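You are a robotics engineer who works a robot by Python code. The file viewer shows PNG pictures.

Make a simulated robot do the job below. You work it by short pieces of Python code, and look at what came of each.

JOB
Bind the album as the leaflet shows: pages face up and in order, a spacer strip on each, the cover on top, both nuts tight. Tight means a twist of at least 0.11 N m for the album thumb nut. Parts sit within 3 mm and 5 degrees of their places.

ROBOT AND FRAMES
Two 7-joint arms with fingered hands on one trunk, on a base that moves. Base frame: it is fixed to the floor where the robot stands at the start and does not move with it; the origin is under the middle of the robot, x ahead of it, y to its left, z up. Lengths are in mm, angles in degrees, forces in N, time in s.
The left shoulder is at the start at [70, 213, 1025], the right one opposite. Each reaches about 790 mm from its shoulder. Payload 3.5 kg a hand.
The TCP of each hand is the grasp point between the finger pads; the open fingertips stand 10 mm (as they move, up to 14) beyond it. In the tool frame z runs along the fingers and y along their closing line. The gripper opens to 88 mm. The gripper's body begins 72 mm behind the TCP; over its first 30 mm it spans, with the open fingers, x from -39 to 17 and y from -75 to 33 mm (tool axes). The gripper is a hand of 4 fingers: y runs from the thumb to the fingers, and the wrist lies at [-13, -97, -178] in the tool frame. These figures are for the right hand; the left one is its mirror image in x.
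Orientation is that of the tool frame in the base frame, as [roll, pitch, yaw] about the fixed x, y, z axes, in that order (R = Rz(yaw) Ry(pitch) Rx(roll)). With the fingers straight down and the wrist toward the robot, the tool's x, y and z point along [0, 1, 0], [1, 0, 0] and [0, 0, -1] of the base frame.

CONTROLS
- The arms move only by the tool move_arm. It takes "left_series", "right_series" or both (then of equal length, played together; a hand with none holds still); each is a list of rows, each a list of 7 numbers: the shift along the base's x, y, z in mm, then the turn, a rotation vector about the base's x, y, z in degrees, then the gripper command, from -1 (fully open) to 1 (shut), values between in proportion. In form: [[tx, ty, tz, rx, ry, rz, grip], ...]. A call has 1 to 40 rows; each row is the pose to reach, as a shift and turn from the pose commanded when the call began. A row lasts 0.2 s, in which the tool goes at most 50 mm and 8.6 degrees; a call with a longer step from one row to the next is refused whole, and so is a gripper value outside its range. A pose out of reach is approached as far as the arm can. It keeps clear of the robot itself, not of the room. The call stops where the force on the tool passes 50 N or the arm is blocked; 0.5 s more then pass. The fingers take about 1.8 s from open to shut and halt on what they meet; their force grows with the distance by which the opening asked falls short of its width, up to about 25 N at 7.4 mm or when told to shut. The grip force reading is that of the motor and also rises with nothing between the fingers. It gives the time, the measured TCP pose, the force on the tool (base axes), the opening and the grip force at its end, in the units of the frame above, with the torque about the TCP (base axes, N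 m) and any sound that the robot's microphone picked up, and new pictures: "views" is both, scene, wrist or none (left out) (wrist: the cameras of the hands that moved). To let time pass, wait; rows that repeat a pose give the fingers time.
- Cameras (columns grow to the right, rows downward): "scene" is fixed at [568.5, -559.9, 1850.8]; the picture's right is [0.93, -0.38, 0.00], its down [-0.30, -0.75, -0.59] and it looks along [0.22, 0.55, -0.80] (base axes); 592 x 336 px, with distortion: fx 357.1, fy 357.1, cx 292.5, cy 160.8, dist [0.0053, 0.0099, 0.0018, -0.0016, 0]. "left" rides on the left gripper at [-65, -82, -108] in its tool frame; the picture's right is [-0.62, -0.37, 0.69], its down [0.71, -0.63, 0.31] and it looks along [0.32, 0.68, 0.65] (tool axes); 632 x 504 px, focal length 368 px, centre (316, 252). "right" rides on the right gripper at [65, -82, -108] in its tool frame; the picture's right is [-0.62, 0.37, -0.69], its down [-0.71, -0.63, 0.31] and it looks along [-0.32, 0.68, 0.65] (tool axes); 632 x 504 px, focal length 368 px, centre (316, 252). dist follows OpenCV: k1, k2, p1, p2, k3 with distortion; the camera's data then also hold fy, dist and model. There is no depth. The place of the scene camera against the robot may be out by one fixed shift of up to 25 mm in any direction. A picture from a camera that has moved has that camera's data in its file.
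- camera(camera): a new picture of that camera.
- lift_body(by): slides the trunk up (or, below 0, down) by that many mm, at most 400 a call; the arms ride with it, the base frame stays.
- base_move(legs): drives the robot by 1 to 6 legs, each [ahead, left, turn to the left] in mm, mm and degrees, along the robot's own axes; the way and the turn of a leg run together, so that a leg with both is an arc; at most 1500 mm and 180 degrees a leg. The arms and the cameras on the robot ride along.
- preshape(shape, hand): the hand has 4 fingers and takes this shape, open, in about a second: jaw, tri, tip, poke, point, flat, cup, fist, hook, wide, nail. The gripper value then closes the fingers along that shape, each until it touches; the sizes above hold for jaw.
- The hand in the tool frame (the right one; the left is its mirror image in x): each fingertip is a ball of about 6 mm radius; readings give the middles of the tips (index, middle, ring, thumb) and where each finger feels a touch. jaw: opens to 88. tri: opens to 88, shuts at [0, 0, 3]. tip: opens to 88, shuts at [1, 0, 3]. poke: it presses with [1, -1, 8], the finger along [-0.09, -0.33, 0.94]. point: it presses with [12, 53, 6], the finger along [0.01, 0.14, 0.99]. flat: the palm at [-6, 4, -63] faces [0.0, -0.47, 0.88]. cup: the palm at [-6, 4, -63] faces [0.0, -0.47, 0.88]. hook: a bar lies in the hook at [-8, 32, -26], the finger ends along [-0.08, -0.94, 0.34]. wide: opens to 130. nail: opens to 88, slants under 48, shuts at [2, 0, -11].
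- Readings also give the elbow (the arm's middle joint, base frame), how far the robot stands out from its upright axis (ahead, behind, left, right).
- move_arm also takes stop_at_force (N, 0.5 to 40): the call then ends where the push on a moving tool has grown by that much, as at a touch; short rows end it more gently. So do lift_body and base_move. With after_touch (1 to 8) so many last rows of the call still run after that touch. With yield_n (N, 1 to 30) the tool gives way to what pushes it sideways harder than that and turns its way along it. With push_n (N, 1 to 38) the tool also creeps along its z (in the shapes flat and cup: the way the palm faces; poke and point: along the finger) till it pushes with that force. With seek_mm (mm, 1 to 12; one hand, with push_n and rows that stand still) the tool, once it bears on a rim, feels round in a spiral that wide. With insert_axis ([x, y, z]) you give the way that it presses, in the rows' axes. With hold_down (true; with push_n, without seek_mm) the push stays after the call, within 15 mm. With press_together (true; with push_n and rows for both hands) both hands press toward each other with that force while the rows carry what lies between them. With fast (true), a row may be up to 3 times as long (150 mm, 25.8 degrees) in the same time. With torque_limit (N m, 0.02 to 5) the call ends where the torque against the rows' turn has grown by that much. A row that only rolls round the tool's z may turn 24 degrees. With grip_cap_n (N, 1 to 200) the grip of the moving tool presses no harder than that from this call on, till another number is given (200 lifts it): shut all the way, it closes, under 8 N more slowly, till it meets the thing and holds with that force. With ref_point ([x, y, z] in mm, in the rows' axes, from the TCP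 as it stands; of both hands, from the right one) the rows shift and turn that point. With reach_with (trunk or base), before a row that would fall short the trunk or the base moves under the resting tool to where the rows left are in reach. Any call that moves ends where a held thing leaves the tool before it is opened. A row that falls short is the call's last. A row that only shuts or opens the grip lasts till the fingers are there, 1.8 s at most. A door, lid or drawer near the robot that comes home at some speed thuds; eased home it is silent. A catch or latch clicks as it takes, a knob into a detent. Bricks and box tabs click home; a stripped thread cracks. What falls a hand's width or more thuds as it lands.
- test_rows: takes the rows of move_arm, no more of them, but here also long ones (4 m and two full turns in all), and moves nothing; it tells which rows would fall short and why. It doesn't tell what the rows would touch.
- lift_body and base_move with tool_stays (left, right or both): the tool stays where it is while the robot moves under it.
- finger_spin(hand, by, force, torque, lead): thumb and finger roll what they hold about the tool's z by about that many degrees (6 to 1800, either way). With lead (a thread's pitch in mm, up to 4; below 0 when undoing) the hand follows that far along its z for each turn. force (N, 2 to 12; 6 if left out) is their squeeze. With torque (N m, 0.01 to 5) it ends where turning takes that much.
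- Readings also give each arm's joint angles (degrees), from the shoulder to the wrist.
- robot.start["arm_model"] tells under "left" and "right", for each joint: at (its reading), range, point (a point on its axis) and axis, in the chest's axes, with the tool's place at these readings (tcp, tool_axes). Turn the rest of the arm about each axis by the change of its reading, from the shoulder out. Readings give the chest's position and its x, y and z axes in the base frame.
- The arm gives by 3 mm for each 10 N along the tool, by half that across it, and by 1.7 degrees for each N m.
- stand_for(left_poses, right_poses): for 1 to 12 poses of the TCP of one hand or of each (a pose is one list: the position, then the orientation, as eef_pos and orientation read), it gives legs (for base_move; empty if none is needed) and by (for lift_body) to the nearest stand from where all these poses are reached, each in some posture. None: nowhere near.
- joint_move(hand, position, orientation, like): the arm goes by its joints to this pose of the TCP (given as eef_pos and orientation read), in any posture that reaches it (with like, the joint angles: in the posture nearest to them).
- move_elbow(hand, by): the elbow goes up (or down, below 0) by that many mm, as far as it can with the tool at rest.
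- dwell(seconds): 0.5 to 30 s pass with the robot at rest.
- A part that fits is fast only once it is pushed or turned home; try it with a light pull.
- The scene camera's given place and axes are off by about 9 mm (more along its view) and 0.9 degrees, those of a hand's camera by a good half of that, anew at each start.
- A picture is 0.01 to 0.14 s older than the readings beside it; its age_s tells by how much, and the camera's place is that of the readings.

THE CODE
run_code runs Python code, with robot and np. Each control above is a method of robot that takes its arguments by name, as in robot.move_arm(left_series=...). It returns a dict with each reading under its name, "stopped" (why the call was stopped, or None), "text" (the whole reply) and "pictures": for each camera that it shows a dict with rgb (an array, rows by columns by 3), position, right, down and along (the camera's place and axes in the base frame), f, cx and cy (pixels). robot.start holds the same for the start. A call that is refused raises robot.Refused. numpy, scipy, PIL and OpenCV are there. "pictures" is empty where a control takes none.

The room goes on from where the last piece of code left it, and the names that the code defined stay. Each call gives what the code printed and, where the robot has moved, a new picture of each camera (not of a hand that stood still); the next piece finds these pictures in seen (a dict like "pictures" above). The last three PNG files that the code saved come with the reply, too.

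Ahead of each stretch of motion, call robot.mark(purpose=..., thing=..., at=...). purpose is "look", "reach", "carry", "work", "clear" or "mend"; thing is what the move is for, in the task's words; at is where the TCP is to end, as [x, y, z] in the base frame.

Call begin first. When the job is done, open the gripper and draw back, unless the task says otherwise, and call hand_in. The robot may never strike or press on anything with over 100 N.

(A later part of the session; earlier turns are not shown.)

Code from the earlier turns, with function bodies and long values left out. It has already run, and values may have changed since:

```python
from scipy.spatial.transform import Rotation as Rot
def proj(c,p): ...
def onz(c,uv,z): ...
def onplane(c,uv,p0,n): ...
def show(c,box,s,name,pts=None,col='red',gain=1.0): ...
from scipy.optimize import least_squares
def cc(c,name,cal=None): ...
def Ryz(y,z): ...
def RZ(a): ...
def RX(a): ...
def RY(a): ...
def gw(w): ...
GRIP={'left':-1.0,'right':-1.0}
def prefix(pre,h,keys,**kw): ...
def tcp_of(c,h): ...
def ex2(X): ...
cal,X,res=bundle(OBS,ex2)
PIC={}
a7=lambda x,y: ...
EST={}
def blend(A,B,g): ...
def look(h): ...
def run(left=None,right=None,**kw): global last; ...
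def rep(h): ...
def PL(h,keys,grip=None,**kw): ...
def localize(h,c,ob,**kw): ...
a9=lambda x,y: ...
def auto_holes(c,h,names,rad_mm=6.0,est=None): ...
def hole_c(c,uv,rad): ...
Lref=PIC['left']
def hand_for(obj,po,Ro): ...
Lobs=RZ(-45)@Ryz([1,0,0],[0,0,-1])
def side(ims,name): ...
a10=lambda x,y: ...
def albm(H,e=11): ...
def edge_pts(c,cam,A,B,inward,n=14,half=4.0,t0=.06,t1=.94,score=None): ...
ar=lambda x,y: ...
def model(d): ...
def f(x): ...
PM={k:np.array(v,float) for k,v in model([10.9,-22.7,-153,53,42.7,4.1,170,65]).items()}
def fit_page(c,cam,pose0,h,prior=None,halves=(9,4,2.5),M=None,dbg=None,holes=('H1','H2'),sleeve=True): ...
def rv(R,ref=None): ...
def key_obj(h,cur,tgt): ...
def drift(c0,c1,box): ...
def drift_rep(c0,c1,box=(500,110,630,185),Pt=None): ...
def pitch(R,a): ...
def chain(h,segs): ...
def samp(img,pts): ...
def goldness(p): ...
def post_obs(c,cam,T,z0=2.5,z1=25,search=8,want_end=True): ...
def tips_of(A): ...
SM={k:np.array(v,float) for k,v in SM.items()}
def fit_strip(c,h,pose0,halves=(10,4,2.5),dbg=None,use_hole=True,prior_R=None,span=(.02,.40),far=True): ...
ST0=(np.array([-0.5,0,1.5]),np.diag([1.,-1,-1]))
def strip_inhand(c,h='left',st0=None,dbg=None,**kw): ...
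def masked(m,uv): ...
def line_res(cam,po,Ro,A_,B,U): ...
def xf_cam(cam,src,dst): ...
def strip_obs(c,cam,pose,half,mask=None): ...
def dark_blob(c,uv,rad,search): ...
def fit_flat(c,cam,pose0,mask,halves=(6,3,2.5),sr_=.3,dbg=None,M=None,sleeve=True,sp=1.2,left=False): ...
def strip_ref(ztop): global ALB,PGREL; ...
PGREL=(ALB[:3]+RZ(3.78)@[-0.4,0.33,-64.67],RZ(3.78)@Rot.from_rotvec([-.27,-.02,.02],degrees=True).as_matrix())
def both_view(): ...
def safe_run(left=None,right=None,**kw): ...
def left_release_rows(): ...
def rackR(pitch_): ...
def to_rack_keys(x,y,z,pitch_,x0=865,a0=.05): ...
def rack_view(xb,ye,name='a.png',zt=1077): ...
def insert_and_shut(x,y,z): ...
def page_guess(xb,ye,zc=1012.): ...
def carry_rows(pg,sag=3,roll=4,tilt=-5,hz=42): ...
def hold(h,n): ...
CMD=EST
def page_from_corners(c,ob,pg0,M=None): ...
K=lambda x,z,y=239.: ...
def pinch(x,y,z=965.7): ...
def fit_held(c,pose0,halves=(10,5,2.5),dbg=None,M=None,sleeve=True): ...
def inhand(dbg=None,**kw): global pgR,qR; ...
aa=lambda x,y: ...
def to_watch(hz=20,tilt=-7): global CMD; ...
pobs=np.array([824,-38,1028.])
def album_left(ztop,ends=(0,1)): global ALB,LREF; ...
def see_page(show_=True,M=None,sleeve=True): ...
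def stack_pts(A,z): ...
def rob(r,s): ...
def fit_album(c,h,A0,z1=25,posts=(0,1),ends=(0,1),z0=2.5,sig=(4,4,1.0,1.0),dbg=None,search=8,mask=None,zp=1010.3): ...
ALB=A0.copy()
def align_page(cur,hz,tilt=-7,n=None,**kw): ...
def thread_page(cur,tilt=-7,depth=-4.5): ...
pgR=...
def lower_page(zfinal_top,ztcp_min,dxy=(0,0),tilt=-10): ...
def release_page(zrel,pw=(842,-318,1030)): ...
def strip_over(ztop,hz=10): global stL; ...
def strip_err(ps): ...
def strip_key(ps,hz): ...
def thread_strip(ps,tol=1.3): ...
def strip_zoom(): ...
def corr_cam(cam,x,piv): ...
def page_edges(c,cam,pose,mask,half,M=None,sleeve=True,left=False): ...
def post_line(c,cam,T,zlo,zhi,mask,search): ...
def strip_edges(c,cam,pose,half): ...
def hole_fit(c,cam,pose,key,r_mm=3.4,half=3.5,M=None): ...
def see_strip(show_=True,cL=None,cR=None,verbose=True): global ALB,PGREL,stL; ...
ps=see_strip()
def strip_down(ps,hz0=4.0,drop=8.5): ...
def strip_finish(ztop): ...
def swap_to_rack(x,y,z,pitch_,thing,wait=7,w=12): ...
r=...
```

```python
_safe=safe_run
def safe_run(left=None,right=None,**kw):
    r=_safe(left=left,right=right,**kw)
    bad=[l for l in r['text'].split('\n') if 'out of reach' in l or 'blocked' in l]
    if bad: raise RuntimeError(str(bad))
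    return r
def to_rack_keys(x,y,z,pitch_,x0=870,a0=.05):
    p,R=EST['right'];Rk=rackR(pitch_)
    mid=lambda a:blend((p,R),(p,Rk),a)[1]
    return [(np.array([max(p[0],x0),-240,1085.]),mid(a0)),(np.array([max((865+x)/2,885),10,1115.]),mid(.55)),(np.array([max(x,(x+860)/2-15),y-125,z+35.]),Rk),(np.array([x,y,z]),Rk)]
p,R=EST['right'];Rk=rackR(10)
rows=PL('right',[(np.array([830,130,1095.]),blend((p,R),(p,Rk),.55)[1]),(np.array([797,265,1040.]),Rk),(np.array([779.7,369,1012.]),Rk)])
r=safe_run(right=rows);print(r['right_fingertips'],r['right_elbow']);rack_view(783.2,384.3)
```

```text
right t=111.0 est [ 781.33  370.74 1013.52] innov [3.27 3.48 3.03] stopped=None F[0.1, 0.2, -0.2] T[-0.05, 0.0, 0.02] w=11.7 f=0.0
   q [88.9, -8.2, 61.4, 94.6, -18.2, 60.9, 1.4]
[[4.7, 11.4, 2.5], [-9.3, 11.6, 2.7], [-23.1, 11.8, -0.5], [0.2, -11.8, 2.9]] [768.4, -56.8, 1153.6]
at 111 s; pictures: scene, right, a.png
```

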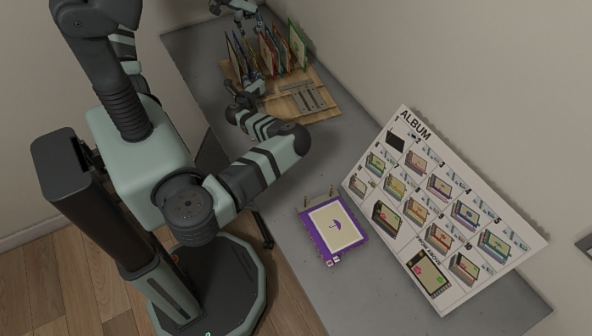

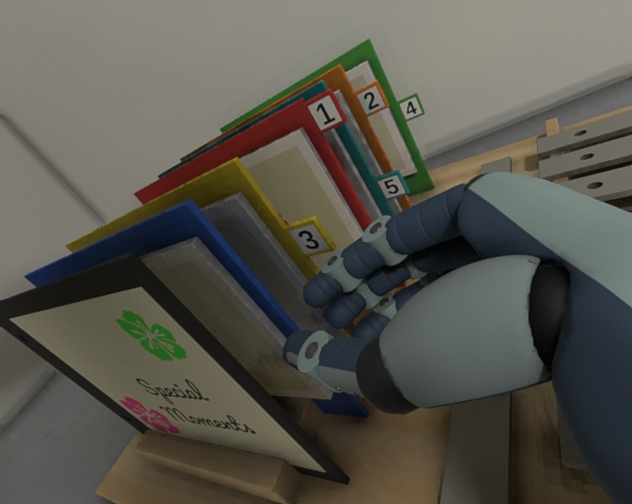

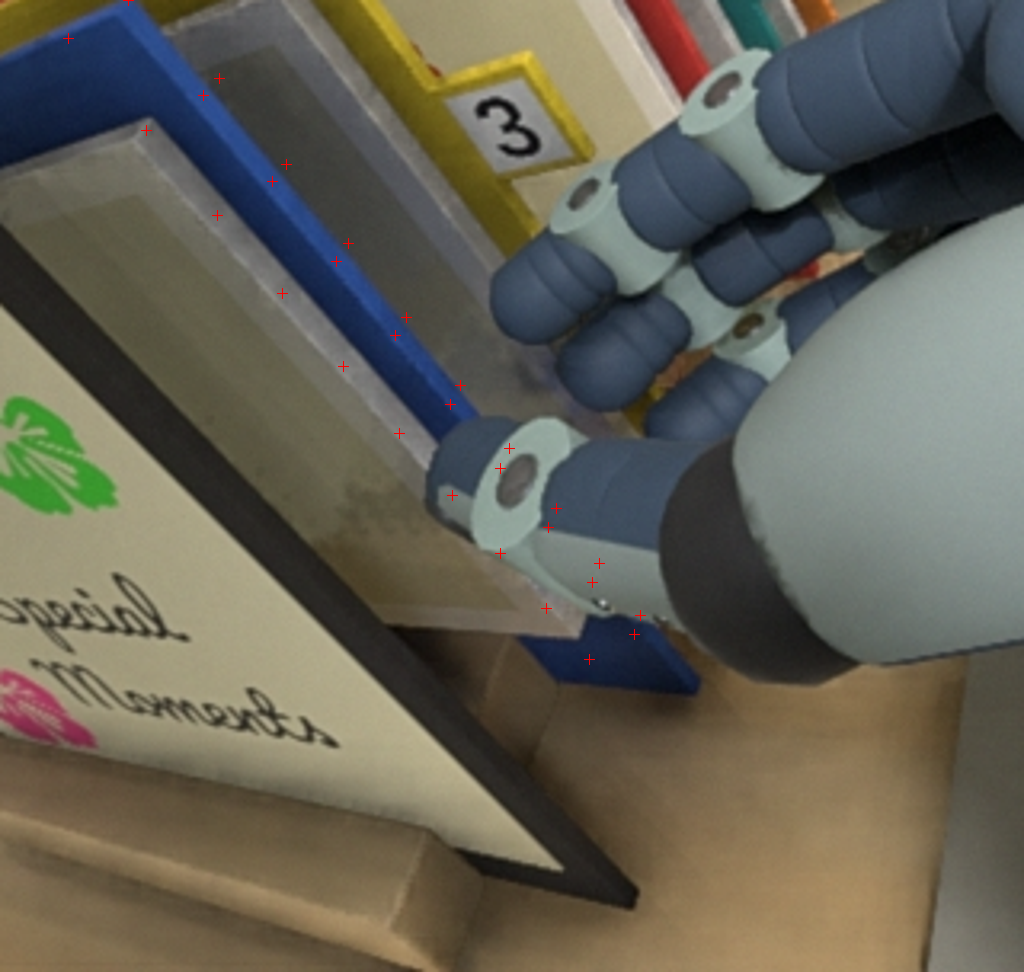

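```python
c=PIC['right']
ob=[(X['blue_tr'],(190,200.5),1.5),(X['yellow_tr'],(238,158),1.2),(X['green_tr'],(369.5,39),1),(X['orange_tr'],(339,64),1.2),(X['red_tl'],(135,197),1),(X['green_tl'],(220,130),1)]+auto_holes(c,'right',['h4','h5','h6'],rad_mm=6)
c2=localize('right',c,ob)
aa=lambda x,y:(150+x/3.2,200+y/3.2)
b=onplane(c2,aa(440,373),[0,384.3,0],[0,1,0]);f_=onplane(c2,aa(400,432),[0,390.3,0],[0,1,0]);print('back',b,'sleeve front',f_)
r=insert_and_shut((b[0]+f_[0])/2+0.2,384.3+10.2,1012)
```

```text
pnp [-0.5  -2.67  0.87  0.03  0.07  0.19] res 2.4 -> [ 782.32  369.79 1015.65]
back [ 783.55  384.3  1019.46] sleeve front [ 777.66  390.3  1015.89]
right t=112.5 est [ 780.85  394.77 1011.79] innov [ 0.17  1.08 -0.83] stopped=None F[0.1, -0.6, 0.0] T[0.0, 0.02, 0.03] w=11.6 f=0.1
   touch [None, None, None, [1.4, -25.2, -10.4]]
   q [86.5, -12.1, 62.9, 88.3, -15.7, 59.3, 1.9]
right t=113.8 est [ 780.96  394.86 1011.71] innov [ 1.11  0.95 -0.81] stopped=None F[2.6, -0.6, 0.0] T[0.03, -0.13, -0.02] w=0.8 f=25.0
   touch [[4.6, 2.7, 4.3], [-9.1, 4.1, 3.2], [-23.0, 4.6, -0.3], [0.5, -4.1, 2.2]]
[[6.0, 6.2, 4.2], [-9.6, 6.5, 3.3], [-22.9, 7.6, -0.8], [0.2, -6.8, 1.9]]
at 114 s; pictures: scene, right
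```

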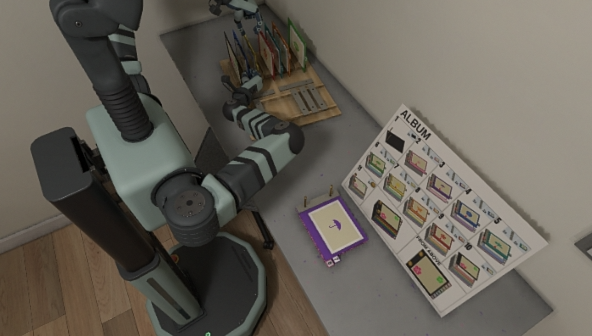

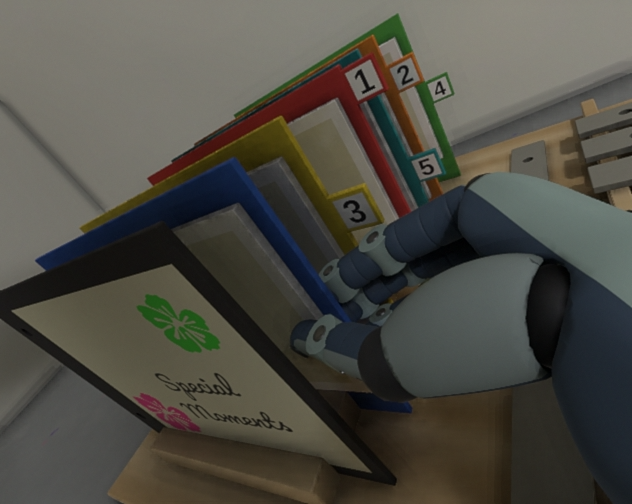

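```python
def carry_rows(pg,sag=4,roll=4,tilt=-6,hz=42,pre=None):
    p0,R0=EST['right']
    Q=pg[1]@RX(-sag)@RY(roll)@pg[1].T;piv=np.array([0,0,2.5])
    pg2=(piv+Q@(pg[0]-piv),Q@pg[1])
    pe,Re=hand_for(pg2,ALB[:3]+[0,0,hz],RZ(ALB[3])@RX(tilt))
    zz=p0[2]-1020;pre=pre or [[0,0,5],[0,0,14],[0,0,26]]
    mid=lambda a:blend((p0,R0),(p0,Re),a)[1]
    keys=[(p0+[0,pre[-1][1]-40,50],R0),(p0+[-1,-175,80],R0),(np.array([max((p0[0]+2*pe[0])/3,878),10,1120+.7*max(zz,0)]),mid(.58)),(np.array([pe[0]+12,pe[1]+75,pe[2]+28]),Re),(pe,Re)]
    return prefix(pre,'right',keys,v=38),pg2
def carry(xb,ye,thing,lkey,lw,pre=None,**kw):
    global pgR,CMD
    CMD=EST;pg=page_guess(xb,ye);rowsR,pgR=carry_rows(pg,pre=pre,**kw)
    rowsL=None
    if lkey is not None:
        rowsL=PL('left',lkey,grip=gw(lw),v=36);rowsL=hold('left',max(len(rowsR)-len(rowsL),15))+rowsL
    robot.mark(purpose='carry',thing=thing,at=[float(a) for a in EST['right'][0]+rowsR[-1][:3]])
    return safe_run(left=rowsL,right=rowsR)
EST['left']=tcp_of(look('left'),'left')
r=carry(783.4,384.3,'blue page 6',[K(779,982,240)],30,pre=[[0,-6,1],[0,-15,1.5],[0,-22,6],[0,-27,16],[0,-32,28]])
pg0=pgR;d=[];print(*inhand(halves=(22,10,4,2.5),dbg=d))
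c=look('left');ob=auto_holes(c,'left',['h4b','h5b','h6b','f1b','f1']);c9=localize('left',c,ob);print([np.round(o[1]-proj(c9,o[0]),1) for o in ob])
```

```text
left t=120.2 est [779.4  239.37 984.33] innov [ 0.79 -1.26  4.66] stopped=None F[-0.6, -0.8, -0.3] T[0.02, 0.02, 0.01] w=28.1 f=0.1
   q [133.1, 40.1, 52.3, 137.1, 54.6, 19.7, -11.9]
right t=120.2 est [ 823.47 -283.93 1066.77] innov [ 0.95  0.18 -1.35] stopped=None F[0.9, 0.4, -1.1] T[-0.04, 0.01, 0.03] w=0.4 f=25.4
   touch [[5.6, 3.5, 4.2], [-8.9, 3.5, 2.9], [-22.9, 2.2, 0.7], [1.1, -3.0, 2.4]]
   q [155.2, 69.8, 15.3, 81.7, 82.5, -70.0, -5.7]
[ 21.85   2.72 148.29] [-0.    5.61 -7.59] (0.62, 0, 105)
pnp [ 0.14  0.3  -0.66  0.15  0.14 -0.09] res 0.8 -> [780.53 238.62 986.24]
[array([-0.1,  0.1]), array([-0.2, -0.2]), array([-0.1, -0.1]), array([0.4, 0.1])]
at 120 s; pictures: scene, right, left
```

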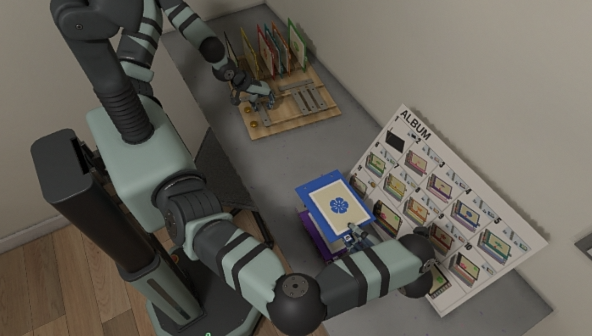

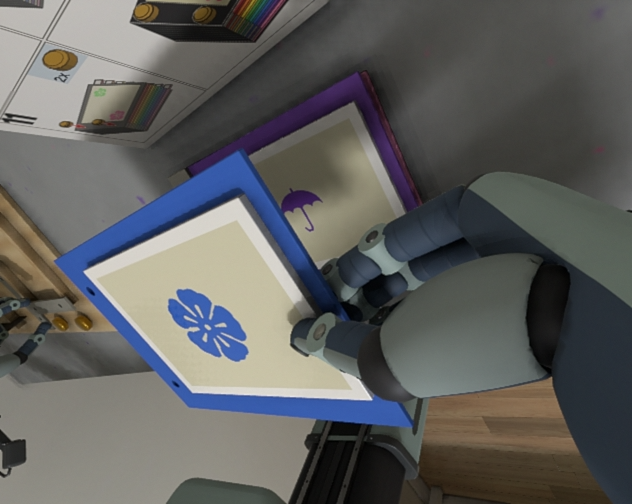

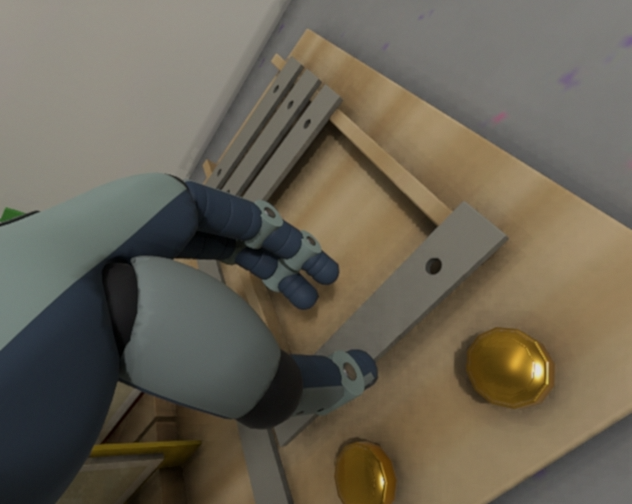

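```python
Lnut=(PIC['left'],c9)
def strip_on_rails(c,cam,guess_hole,z=964.15):
    hb=onz(cam,hole_c(c,proj(cam,guess_hole),16),z);pose=(hb+[0.5,40,0],RZ(90-0.8))
    img=c['rgb'].astype(float)
    for half in (8,3):
        D=[]
        W={k:pose[0]+pose[1]@v for k,v in SM.items()};col=np.median(samp(img,proj(cam,np.array([pose[0]+pose[1]@[x,y,0] for x in (-56,-50,-30,-24) for y in (-4,0,4)]))),axis=0)
        for a,b,inw,t0,t1 in [('E1','F1',[0,1.,0],.02,.4),('E1','E2',[1.,0,0],.15,.85)]:
            for uv,g in edge_pts(c,cam,W[a],W[b],pose[1]@inw,n=12,half=half,t0=t0,t1=t1,score=lambda p:-np.minimum(np.linalg.norm(p-col,axis=1),40)): D.append((SM[a],SM[b],uv))
        D=tuple(np.array(z_) for z_ in zip(*D));uvh=proj(cam,hb)
        def f(x):
            po=pose[0]+[x[0],x[1],0];Ro=RZ(x[2])@pose[1];return np.r_[rob(line_res(cam,po,Ro,*D),1.5),(proj(cam,po+Ro@SM['H1'])-uvh)*3]
        s_=least_squares(f,np.zeros(3));x=s_.x;pose=(pose[0]+[x[0],x[1],0],RZ(x[2])@pose[1])
    yaw=rv(pose[1],RZ(90))[2];print('strip centre',pose[0],'yaw',round(yaw,1),'res',np.median(np.abs(s_.fun)).round(2));return pose[0],yaw
ctr,yaw=strip_on_rails(c,c9,onz(c9,(434,266),964.15))
def down_and_pinch(ctr,yaw,names,dx=0.3,xvia=None):
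    Rk=RZ(yaw)@Ryz([1,0,0],[0,0,-1])
    ks=[(np.array([ctr[0]+(dx if xvia is None else xvia),ctr[1],971.]),Rk)],[(np.array([ctr[0]+dx,ctr[1],965.7]),Rk)]
    r=safe_run(left=chain('left',[(ks[0],None,dict(n=3,ease=False)),(ks[1],None,dict(n=2,ease=False))]),stop_at_force=4)
    c=PIC['left'];ob=auto_holes(c,'left',names)+[(X['t2'],corner_near(c,proj(cc(c,'left'),X['t2'])),1.)]*0;c9=localize('left',c,ob)
    hb=onz(c9,hole_c(c,proj(c9,ctr+RZ(yaw)@[0,-40,0]),18),964.15);print('hole now',hb-(ctr+RZ(yaw)@[0,-40,0]))
    return r,c9
def corner_near(c,uv): return uv
r,c9=down_and_pinch(ctr,yaw,['h4b','h5b','h6b'])
if not r['stopped'] and abs(EST['left'][0][2]-965.7)<2.5: r=pinch(ctr[0]+.3,ctr[1])
```

```text
strip centre [777.83 239.94 964.15] yaw -1.0 res 0.26
left t=121.6 est [778.02 240.13 965.66] innov [-0.44  0.74 -0.14] stopped=None F[0.2, 0.3, 0.3] T[0.03, -0.02, 0.01] w=28.1 f=0.0
   q [130.0, 39.7, 50.5, 137.5, 53.2, 24.6, -11.9]
pnp [ 0.29 -0.15  0.14 -0.    0.01  0.01] res 0.2 -> [778.48 239.8  965.93]
hole now [-0.28 -0.45  0.  ]
left t=123.1 est [778.08 239.91 965.55] innov [-0.45  1.11 -1.47] stopped=None F[0.1, -0.4, -0.3] T[0.02, -0.03, 0.0] w=16.9 f=4.2
   touch [[-8.4, 9.9, 3.6], [7.0, 11.4, 2.5], None, [0.4, -12.4, 3.4]]
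[[-7.9, 15.4, 4.5], [7.2, 15.2, 3.4], [20.3, -6.1, -50.7], [-0.2, -16.6, 2.2]]
at 123 s; pictures: scene, left
```

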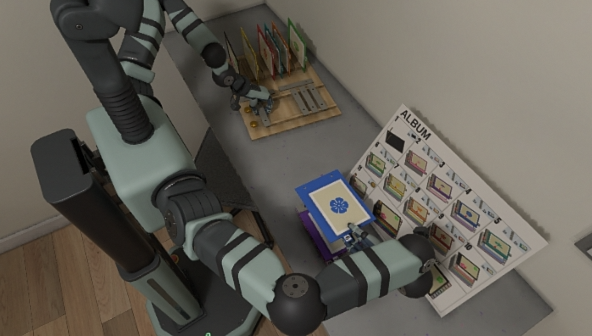

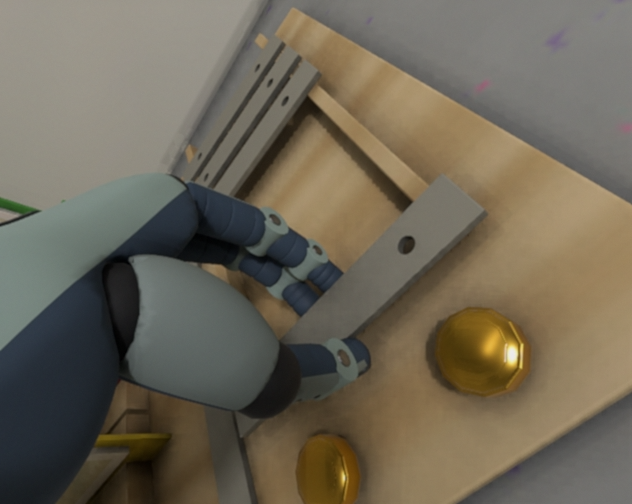

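```python
Lnut2=(PIC['left'],EST['left'])
print(*inhand())
r=to_watch(hz=21,tilt=-6)
ZT=lambda n:945.1+7.0*(n-1)   # top of the n-th page's card
album_left(ZT(2)+4);inhand(halves=(16,8,3));cur=see_page()
```

```text
[ 21.42   2.88 148.69] [ 0.01  5.43 -7.49] (0.8, 0, 105)
left t=124.6 est [ 773.65  207.72 1014.13] innov [-50.35 245.72 -13.87] stopped=stopped in row 6 (left hand): the held thing left the tool; the commanded pose is now the measured one F[-0.2, 0.6, 0.4] T[0.01, 0.01, 0.03] w=6.0 f=0.0
   q [137.3, 33.9, 56.7, 138.7, 56.6, 14.9, -3.7]
right t=124.6 est [ 823.21 -283.12 1067.44] innov [ 1.9   2.46 18.44] stopped=stopped in row 6 (left hand): the held thing left the tool; the commanded pose is now the measured one F[-0.3, 0.3, -1.1] T[-0.03, -0.03, 0.02] w=0.4 f=25.3
   touch [[6.0, 3.6, 3.8], [-9.0, 2.7, 3.5], [-23.1, 2.3, -0.1], [1.2, -3.7, 1.5]]
   q [155.1, 70.1, 15.6, 81.9, 82.3, -69.6, -5.4]
Traceback (most recent call last):
  File "code93", line 6, in <module>
    album_left(ZT(2)+4);inhand(halves=(16,8,3));cur=see_page()
    ~~~~~~~~~~^^^^^^^^^
  File "code70", line 5, in album_left
    A,q=fit_album(c,'left',ALB,z1=max(7,min(28,1010-ztop-5)),ends=ends,dbg=d,sig=(3,3,.8,.6));ALB=A;LREF=(c,d);print('album(L)',A,q)
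        ~~~~~~~~~^^^^^^^^^^^^^^^^^^^^^^^^^^^^^^^^^^^^^^^^^^^^^^^^^^^^^^^^^^^^^^^^^^^^^^^^^^^^
  File "code73", line 8, in fit_album
    O=[(i,)+post_obs(c,cam,tips_of(A)[i],z0,z1,srch if it<2 else 2.0,i in ends and it>0) for i in posts]
            ~~~~~~~~^^^^^^^^^^^^^^^^^^^^^^^^^^^^^^^^^^^^^^^^^^^^^^^^^^^^^^^^^^^^^^^^^^^^
  File "code49", line 21, in post_obs
    m=np.abs(s2_-(o0+sg_*h_))<1.6;gg=g[m];wv=np.clip(gg-.6*gg.max(),0,None);e.append(s2_[m]@wv/wv.sum())
                                                           ~~~~~~^^
ValueError: zero-size array to reduction operation maximum which has no identity
at 125 s; pictures: scene, left
```

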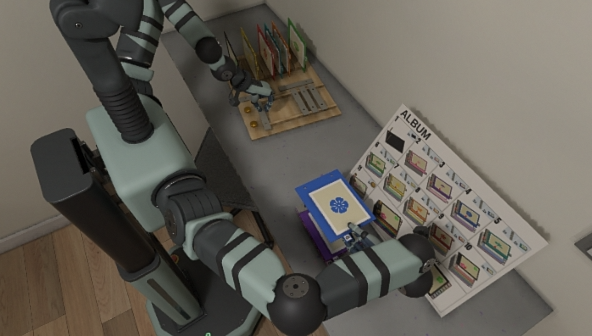

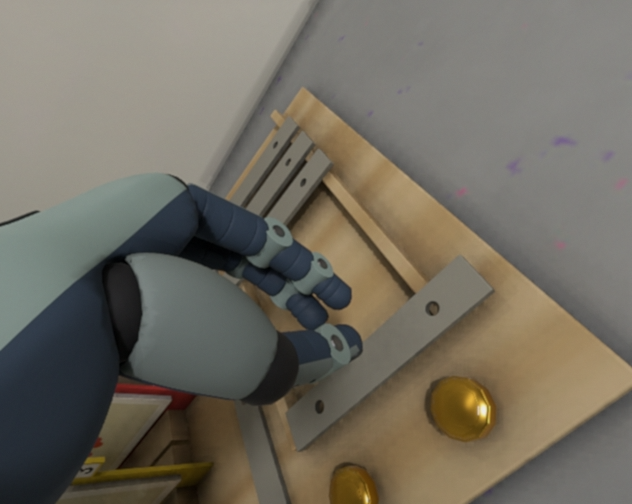

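```python
c=look('left');ob=auto_holes(c,'left',['h4b','h5b','h6b'])+[(X['t2'],(304,87.5),.8),(X['t1'],(638,374),8)];c9=localize('left',c,ob)
show(c,(230,220,530,504),4,'a.png',gain=1.5)
show(look('scene'),(235,90,300,145),12,'b.png',gain=1.6)
h1=hole_c(c,(433,308),12);h2=hole_c(c,(319,407),12)
for z in (952.2,958,964.15): a,b=onz(c9,h1,z),onz(c9,h2,z);print(z,a,b,np.linalg.norm(a-b))
```

```text
pnp [-0.61 -0.95 -0.29 -0.03 -0.01  0.  ] res 0.8 -> [ 773.36  206.52 1014.53]
952.2 [778.58 188.48 952.2 ] [784.62 274.67 952.2 ] 86.3989361223712
958 [775.53 187.11 958.  ] [781.35 270.23 958.  ] 83.33186680674052
964.15 [772.3  185.65 964.15] [777.9  265.53 964.15] 80.07971572206309
at 125 s; pictures: a.png, b.png
```

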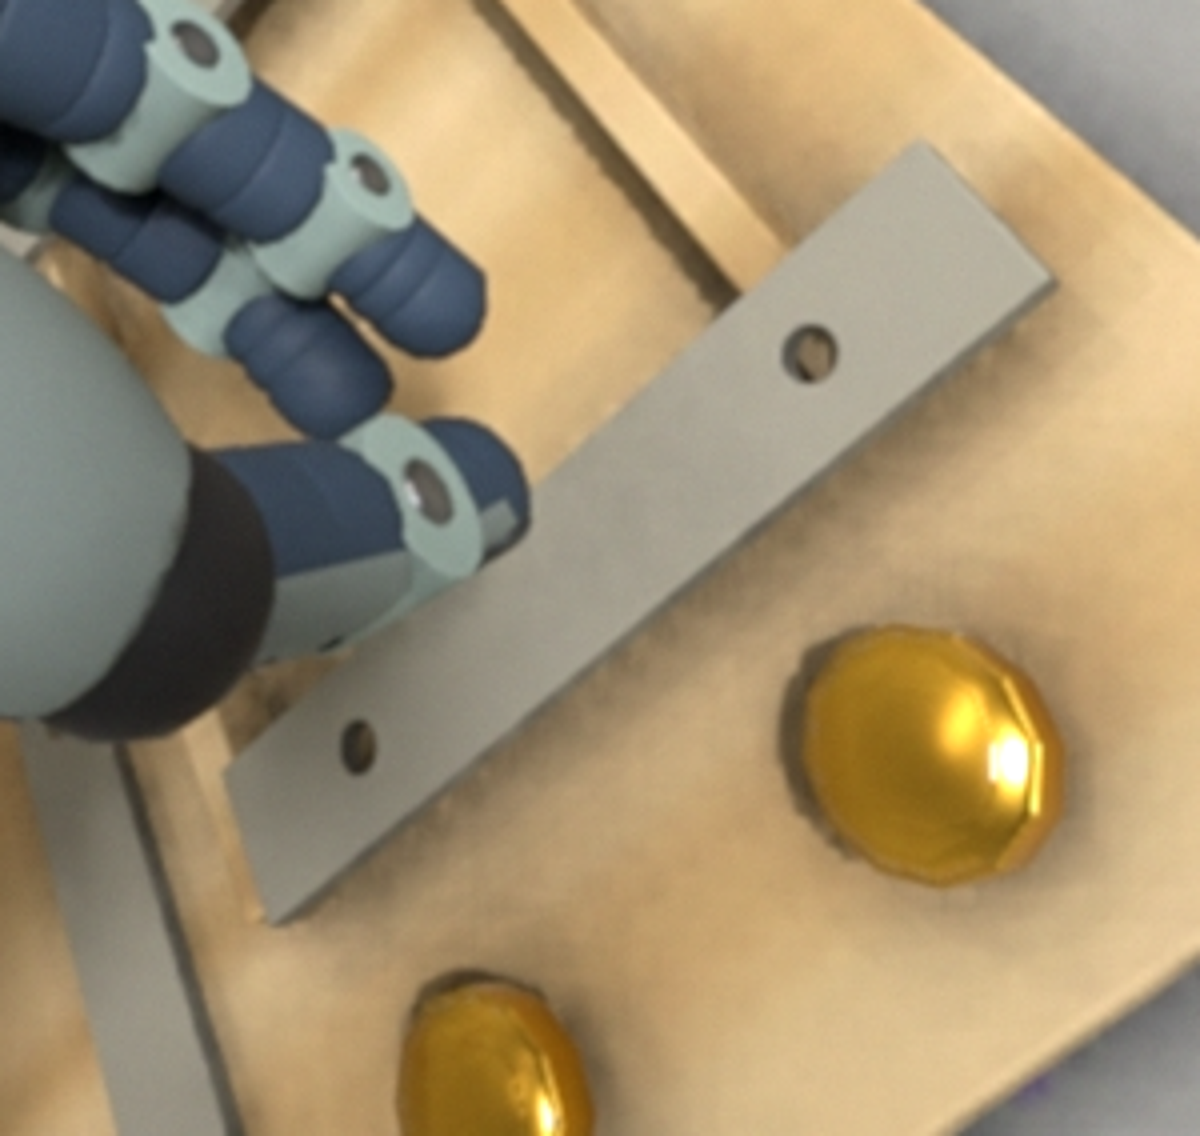

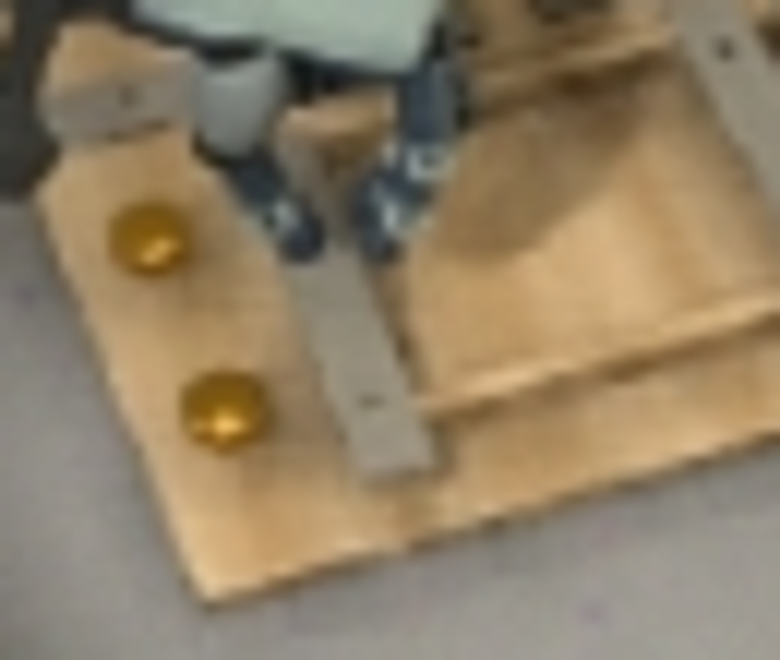

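```python
robot.mark(purpose='mend',thing='spacer strip',at=[775,226,965])
EST['right']=tcp_of(look('right'),'right')
ctr=np.array([775.1,225.6,964.15]);yaw=-4.0;Rk=RZ(yaw)@Ryz([1,0,0],[0,0,-1])
def pinch(x,y,z=964.9,cap=5):
    d=np.array([x,y,z])-EST['left'][0];d[1]=0
    r=run(left=[list(d)+[0,0,0,GRIP['left']],list(d)+[0,0,0,1]],grip_cap_n=cap);rep('left');print(r['left_fingertips'])
    return r
rows=chain('left',[([(ctr+[0.3,0,14],Rk)],gw(31),dict(v=12,gspan=(0,.6))),([(ctr+[0.3,0,0.8],Rk)],None,dict(n=3,ease=False))])
r=safe_run(left=rows,stop_at_force=4)
c=PIC['left'];hb=ctr+RZ(yaw)@[0,-40,0];X['tmp']=hb
c9=localize('left',c,auto_holes(c,'left',['h4b','h5b','h6b'])+auto_holes(c,'left',['tmp'],rad_mm=7))
if not r['stopped'] and abs(EST['left'][0][2]-965)<2.5:
    r=pinch(ctr[0]+.3,ctr[1])
    r=safe_run(left=[[0,0,4,0,0,0,1],[0,0,8,0,0,0,1],[0,0,12,0,0,0,1]]);print(r['left_fingertips'])
def strip_hand():
    c=look('left');cam=cc(c,'left');p,R=tcp_of(c,'left');po,Ro=p+R@np.array([0,-.3,1.3]),R@ST0[1]@RX(2)
    for it,half in enumerate((10,5,2.5)):
        eS=strip_edges(c,cam,(po,Ro),half);hL=hole_fit(c,cam,(po,Ro),'H1',half=6 if it==0 else 3)
        def f(x):
            Rr_=Rot.from_rotvec(np.radians(x[3:])).as_matrix()@Ro;pp_=po+x[:3];s=(5,2,1)[it]
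            return np.r_[rob(line_res(cam,pp_,Rr_,*eS),s)/.7,rob(proj(cam,pp_+Rr_@SM['H1'])-hL,s)/.3 if hL is not None else [],(rv(R.T@Rr_,ST0[1])-[2,0,0])/4,(R.T@(pp_-p)-[0,-.4,1.3])/[6,.7,1.2]]
        s_=least_squares(f,np.zeros(6));po=po+s_.x[:3];Ro=Rot.from_rotvec(np.radians(s_.x[3:])).as_matrix()@Ro
    o=(R.T@(po-p),R.T@Ro);print('strip in hand',o[0],rv(o[1],ST0[1]),np.median(np.abs(s_.fun)).round(2),len(eS[0]),hL);return o
stL=strip_hand()
```

```text
left t=127.3 est [775.23 225.55 964.62] innov [-0.69 -0.21 -1.31] stopped=None F[0.0, -0.5, 0.4] T[0.0, -0.01, 0.02] w=31.2 f=0.1
   q [129.3, 37.8, 50.8, 138.2, 51.6, 25.4, -13.2]
pnp [-0.55  0.15  0.58 -0.   -0.02 -0.03] res 0.5 -> [774.63 224.77 964.32]
left t=128.5 est [775.37 224.81 964.89] innov [-0.31  0.45 -0.13] stopped=None F[0.5, -0.6, 1.1] T[0.0, -0.02, -0.02] w=17.5 f=4.7
   touch [[-7.6, 9.7, 3.9], [6.8, 9.1, 2.8], None, [-0.3, -12.9, 3.1]]
[[-7.6, 13.5, 4.2], [6.8, 13.8, 3.1], [21.5, -6.3, -47.6], [-0.1, -16.5, 1.7]]
left t=129.5 est [775.52 225.   976.85] innov [ 1.47  1.9  -0.35] stopped=None F[0.6, 1.0, -0.2] T[0.02, 0.0, -0.01] w=17.0 f=5.0
   touch [[-6.6, 8.4, 4.3], [7.3, 9.4, 2.8], None, [-0.2, -13.2, 2.7]]
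   q [131.8, 38.2, 51.6, 138.2, 52.3, 22.5, -12.8]
[[-7.6, 13.5, 4.2], [6.8, 13.8, 3.1], [21.0, -5.5, -53.1], [-0.1, -16.5, 1.7]]
strip in hand [ 0.7  -1.55  2.53] [ 1.12 -1.14 -1.28] 0.14 38 [408.65 249.98]
at 130 s; pictures: scene, left
```

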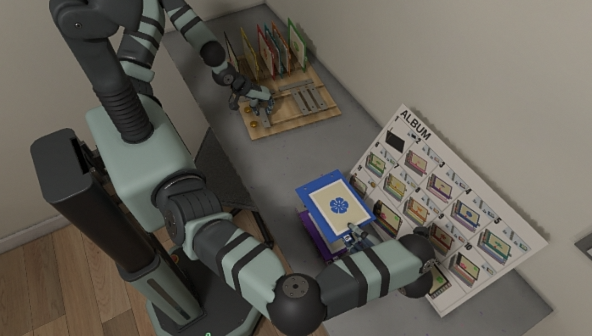

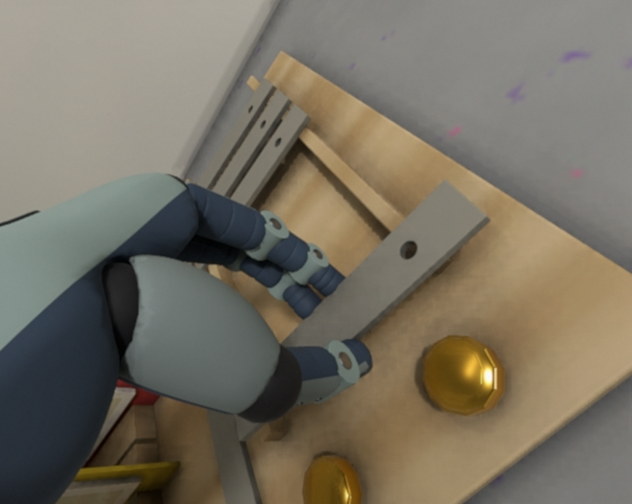

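```python
side([show(c_,(280,240,400,390),4.2,None,gain=1.6) for c_ in (Lref,Lnut2[0],PIC['left'])],'a.png')
```

```text
at 130 s; pictures: a.png
```

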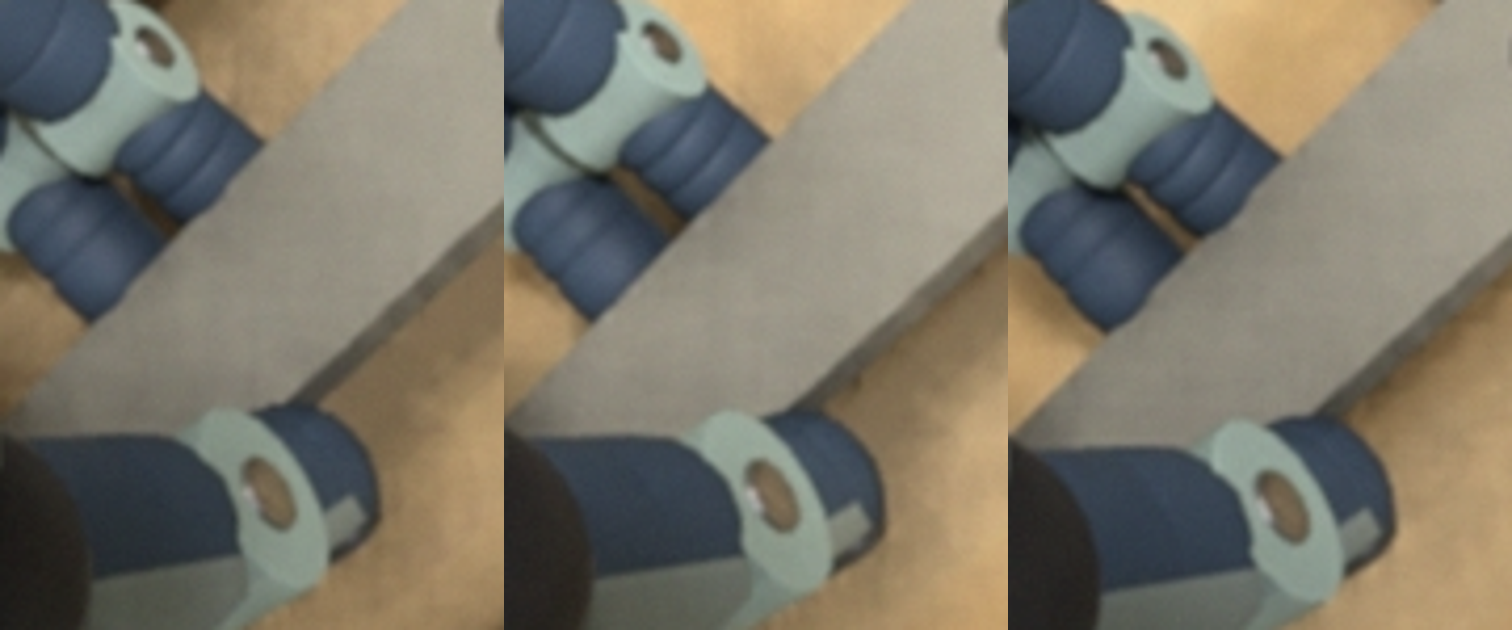

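```python
def to_watch(hz=21,tilt=-6,lift=True):
    global CMD
    CMD=EST;p0,R0=EST['left']
    keys=[(np.array([p0[0]-1,p0[1]-30,1000.]),R0),(pobs,Lobs)]
    rowsL=prefix([[0,0,4],[0,0,10]] if lift else [[0,0,4]],'left',keys,v=24,w=5)
    rowsR=PL('right',[hand_for(pgR,ALB[:3]+[0,0,hz],RZ(ALB[3])@RX(tilt))],n=6)
    robot.mark(purpose='carry',thing='spacer strip',at=list(pobs))
    r=safe_run(left=rowsL,right=hold('right',len(rowsL)-6)+rowsR)
    if r['stopped']: raise RuntimeError(r['stopped'])
    return r
ZT=lambda n:945.1+7.0*(n-1)
print(*inhand())
r=to_watch(lift=False)
album_left(ZT(2)+4);inhand(halves=(16,8,3));cur=see_page()
```

```text
[ 22.14   4.73 148.55] [-1.05  3.45 -7.83] (0.76, 0, 103)
left t=133.7 est [ 824.15  -38.33 1027.81] innov [ 0.3  -0.66 -0.37] stopped=None F[-0.3, -0.4, 0.1] T[0.03, 0.0, 0.02] w=17.0 f=4.4
   touch [[-6.7, 8.6, 4.1], [7.7, 9.5, 3.1], None, [1.0, -13.1, 2.7]]
   q [126.3, 2.9, 68.6, 105.0, 37.0, -1.1, -35.9]
right t=133.7 est [ 821.55 -285.47 1048.5 ] innov [0.25 1.79 0.12] stopped=None F[-0.5, 0.4, -0.2] T[-0.02, -0.04, 0.0] w=0.1 f=24.9
   touch [[5.5, 3.7, 3.2], [-9.2, 3.0, 3.2], [-22.3, 1.4, -0.5], [0.2, -3.8, 1.5]]
   q [164.5, 72.1, 6.6, 88.0, 74.0, -65.0, 5.5]
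album(L) [ 812.4  -137.31 1010.32    4.31] (0.25, 1, 46)
in hand [ 19.91   7.17 148.64] [-2.07  4.02 -7.07] (0.58, 0, 104) | rot R [-7.    0.55  0.42] L [-6.64  0.48  1.1 ] (np.float64(0.6), 2, 34) L-R [ 0.14 -1.44  0.22] drift [0. 0.]
   H-tip [-0.68 -0.19 19.4 ] [-0.7   1.3  18.64]
at 134 s; pictures: scene, right, left, a.png
```

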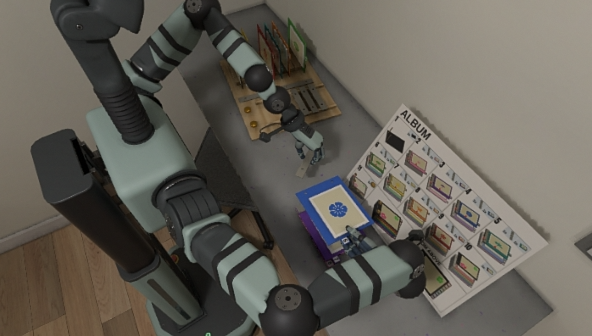

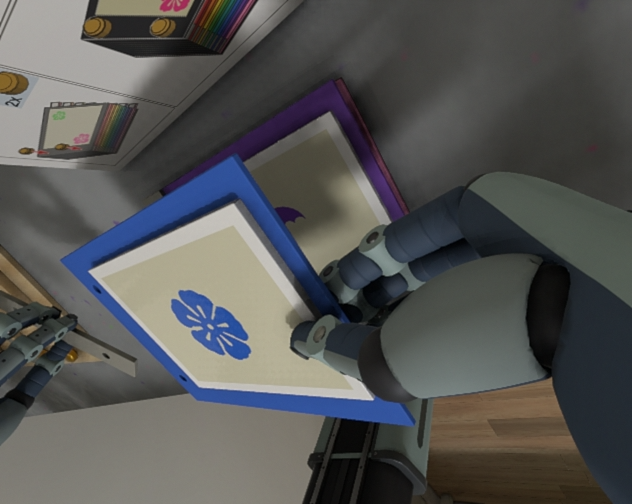

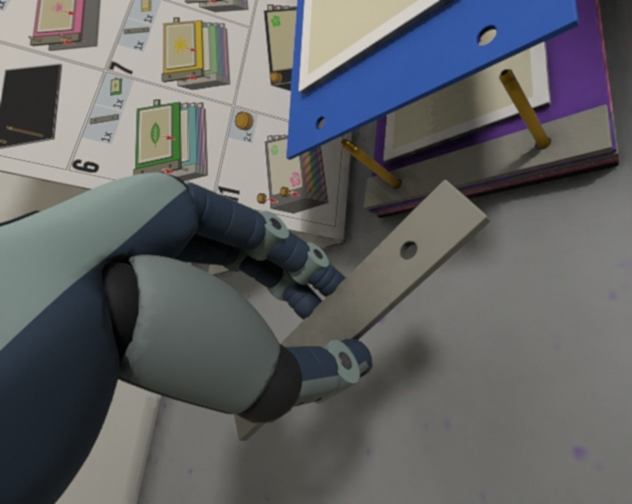

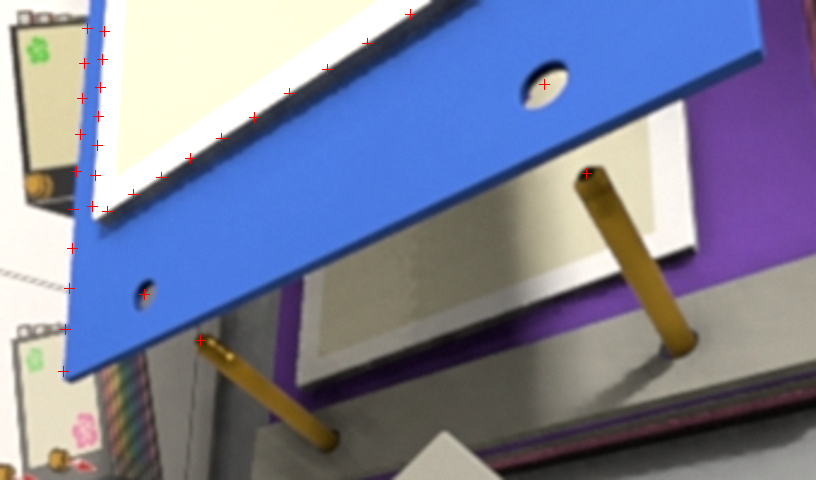

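```python
def page_err(cur): return np.array([RZ(ALB[3]).T@(cur[0]+cur[1]@PM[k]-ALB[:3])-[sx,0,0] for k,sx in (('H1',-40),('H2',40))])
def thread_page(cur,tilt=-6.5,depth=-5.5,**kw):
    k1=key_obj('right',cur,(ALB[:3]+[0,0,4.3],RZ(ALB[3])@RX(tilt)))
    k2=(k1[0]+[0,0,depth-4.3],k1[1])
    rows=chain('right',[([k1],None,dict(n=1,ease=False)),([k2],None,dict(n=3,ease=False))])
    r=safe_run(right=rows,stop_at_force=4);print(*inhand(halves=(16,8,3),**kw))
    show(look('left'),(280,0,600,200),2.2,'a.png',gain=1.3)
robot.mark(purpose='carry',thing='blue page 6',at=[822,-283,990])
cur=align_page(cur,5.8,tilt=-6.5,show_=False)
if np.abs(page_err(cur)[:,:2]).max()<1.8: thread_page(cur)
```

```text
right t=134.9 est [ 820.05 -285.98 1034.28] innov [ 0.21  2.16 -2.28] stopped=None F[0.0, -0.7, -0.3] T[-0.04, 0.01, 0.01] w=0.1 f=25.4
   touch [[5.3, 4.5, 2.9], [-9.0, 2.8, 4.1], [-22.9, 1.8, 0.7], [0.5, -4.3, 1.7]]
   q [165.5, 75.1, 5.8, 88.8, 73.5, -62.1, 5.5]
in hand [ 20.83   7.14 148.57] [-2.    4.04 -7.42] (0.6, 0, 104) | rot R [-6.82  0.12 -0.43] L [-6.85  0.05 -0.27] (np.float64(0.27), 2, 38) L-R [-0.98 -1.67  1.08] drift [0.87 0.61]
   H-tip [-1.06  0.96  4.02] [-1.06  0.58  3.97]
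right t=136.1 est [ 822.05 -286.52 1023.89] innov [ 0.15  2.1  -0.1 ] stopped=None F[0.0, 1.0, -0.6] T[-0.04, 0.02, 0.04] w=0.1 f=25.1
   touch [[5.5, 4.3, 3.3], [-8.5, 3.5, 3.1], [-22.4, 2.2, -0.8], [0.3, -4.5, 2.3]]
   q [162.9, 75.4, 6.4, 88.3, 71.2, -62.3, 5.8]
[ 19.8    6.36 148.79] [-1.7   4.09 -7.01] (0.54, 0, 102)
at 136 s; pictures: scene, right, a.png
```

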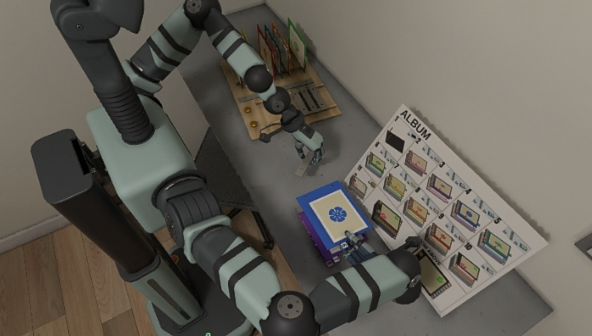

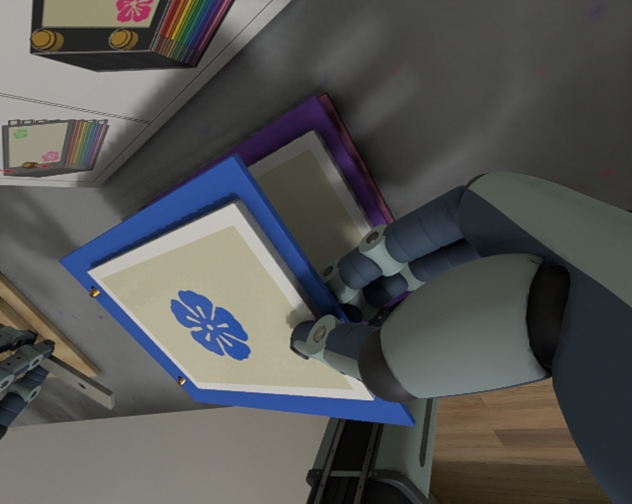

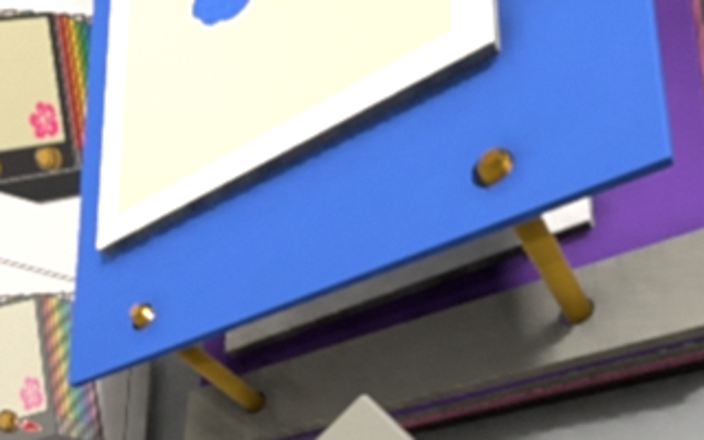

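```python
def place_page(n):
    top=ZT(n)-3   # top of the stack under this page
    p,R=EST['right'];cur=(p+R@pgR[0],R@pgR[1]);Ra=RZ(ALB[3]);xy=cur[0][:2]
    k1=key_obj('right',cur,(np.r_[xy,cur[0][2]-10],Ra@RX(-8)))
    k2=key_obj('right',cur,(np.r_[xy,ZT(n)+3],Ra@RX(-9.5)))
    k2=(np.r_[k2[0][:2],max(k2[0][2],top+31)],k2[1])
    keys=[k1,k2] if k1[0][2]>k2[0][2]+4 else [k2]
    r=safe_run(right=PL('right',keys,v=7,w=1.5),stop_at_force=5)
    if r['stopped']: raise RuntimeError(r['stopped'])
    r=release_page(top+29,pw=(842,-318,max(1030,top+60)));strip_ref(ZT(n))
place_page(3)
def strip_over(ztop,hz=8.5):
    global stL
    stL=strip_hand();c=PIC['left'];p,R=tcp_of(c,'left')
    AL,q=fit_album(c,'left',ALB,z1=max(7,min(28,1010-ztop-5)),sig=(4,4,1,.4));print('album(L)',AL,q)
    EST['left']=(p,R)
    k=hand_for(stL,AL[:3]+[0,0,hz+1.5],RZ(AL[3])@RX(1));mid=blend(EST['left'],k,.5)
    robot.mark(purpose='carry',thing='spacer strip',at=[float(k[0][0]),float(k[0][1]),ztop+12.4])
    r=safe_run(left=PL('left',[(np.r_[mid[0][:2],max(mid[0][2],k[0][2])+6],mid[1]),k],v=20,w=5.5))
    if r['stopped']: raise RuntimeError(r['stopped'])
    return see_strip()
if abs(PGREL[0][2]-ALB[2]+1010.3-ZT(3))<1.5: ps=strip_over(ZT(3))
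```

```text
right t=138.3 est [ 821.72 -284.96  988.05] innov [-0.09  1.19  0.08] stopped=None F[-0.3, -0.8, 0.4] T[0.0, -0.02, -0.01] w=0.1 f=24.7
   touch [[5.0, 4.2, 3.0], [-9.3, 2.8, 3.1], [-23.3, 1.8, -0.2], [0.3, -4.3, 1.8]]
   q [159.0, 76.8, 7.0, 90.2, 66.7, -56.5, 8.0]
right t=141.6 est [ 842.18 -317.63 1029.75] innov [ 0.73  1.48 -1.02] stopped=None F[0.1, -0.3, 0.4] T[0.0, 0.0, -0.04] w=13.7 f=0.1
   q [160.5, 75.0, 5.8, 79.6, 71.7, -67.1, 8.4]
album [ 812.23 -136.02 1009.9     4.52] (0.17, 1, 39) page [ -0.07   0.2  -50.9 ] [-0.18 -0.05 -1.04] (0.45, 1, 62)
strip in hand [ 0.52 -0.93  3.03] [-0.14  1.2  -1.21] 0.26 36 [405.97 247.  ]
album(L) [ 811.19 -136.76 1009.98    4.35] (0.21, 0, 47)
left t=143.7 est [ 812.07 -137.37 1022.6 ] innov [ 2.73  0.86 -0.77] stopped=None F[0.7, 0.3, -0.6] T[0.04, 0.02, 0.04] w=16.7 f=4.9
   touch [[-7.6, 9.0, 3.8], [8.2, 10.4, 3.4], None, [0.7, -13.9, 2.2]]
   q [121.3, -12.3, 66.7, 81.0, 23.0, -26.6, -69.1]
Lcorr [ 0.08  1.57 -0.08  0.12 -0.07  0.39] album moved [ 0.31 -0.15 -0.11] | in hand [ 1.07 -0.88  3.23] [ 1.11  0.91 -1.56]
   res {'pgL': (17, 0.39), 'pgR': (39, 0.35), 'st': (39, 0.21), 'pL0': (18, 0.03), 'pR0': (27, 0.07), 'pR1': (27, 0.06), 'hL': [0.4, 0.3], 'hRH1': [-0.1, 0.0], 'hRH2': [0.1, -0.1]}
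   H-tip [2.02 1.41 8.99] [2.02 1.08 9.45] roll 2.2
at 144 s; pictures: scene, right, left, a.png
```

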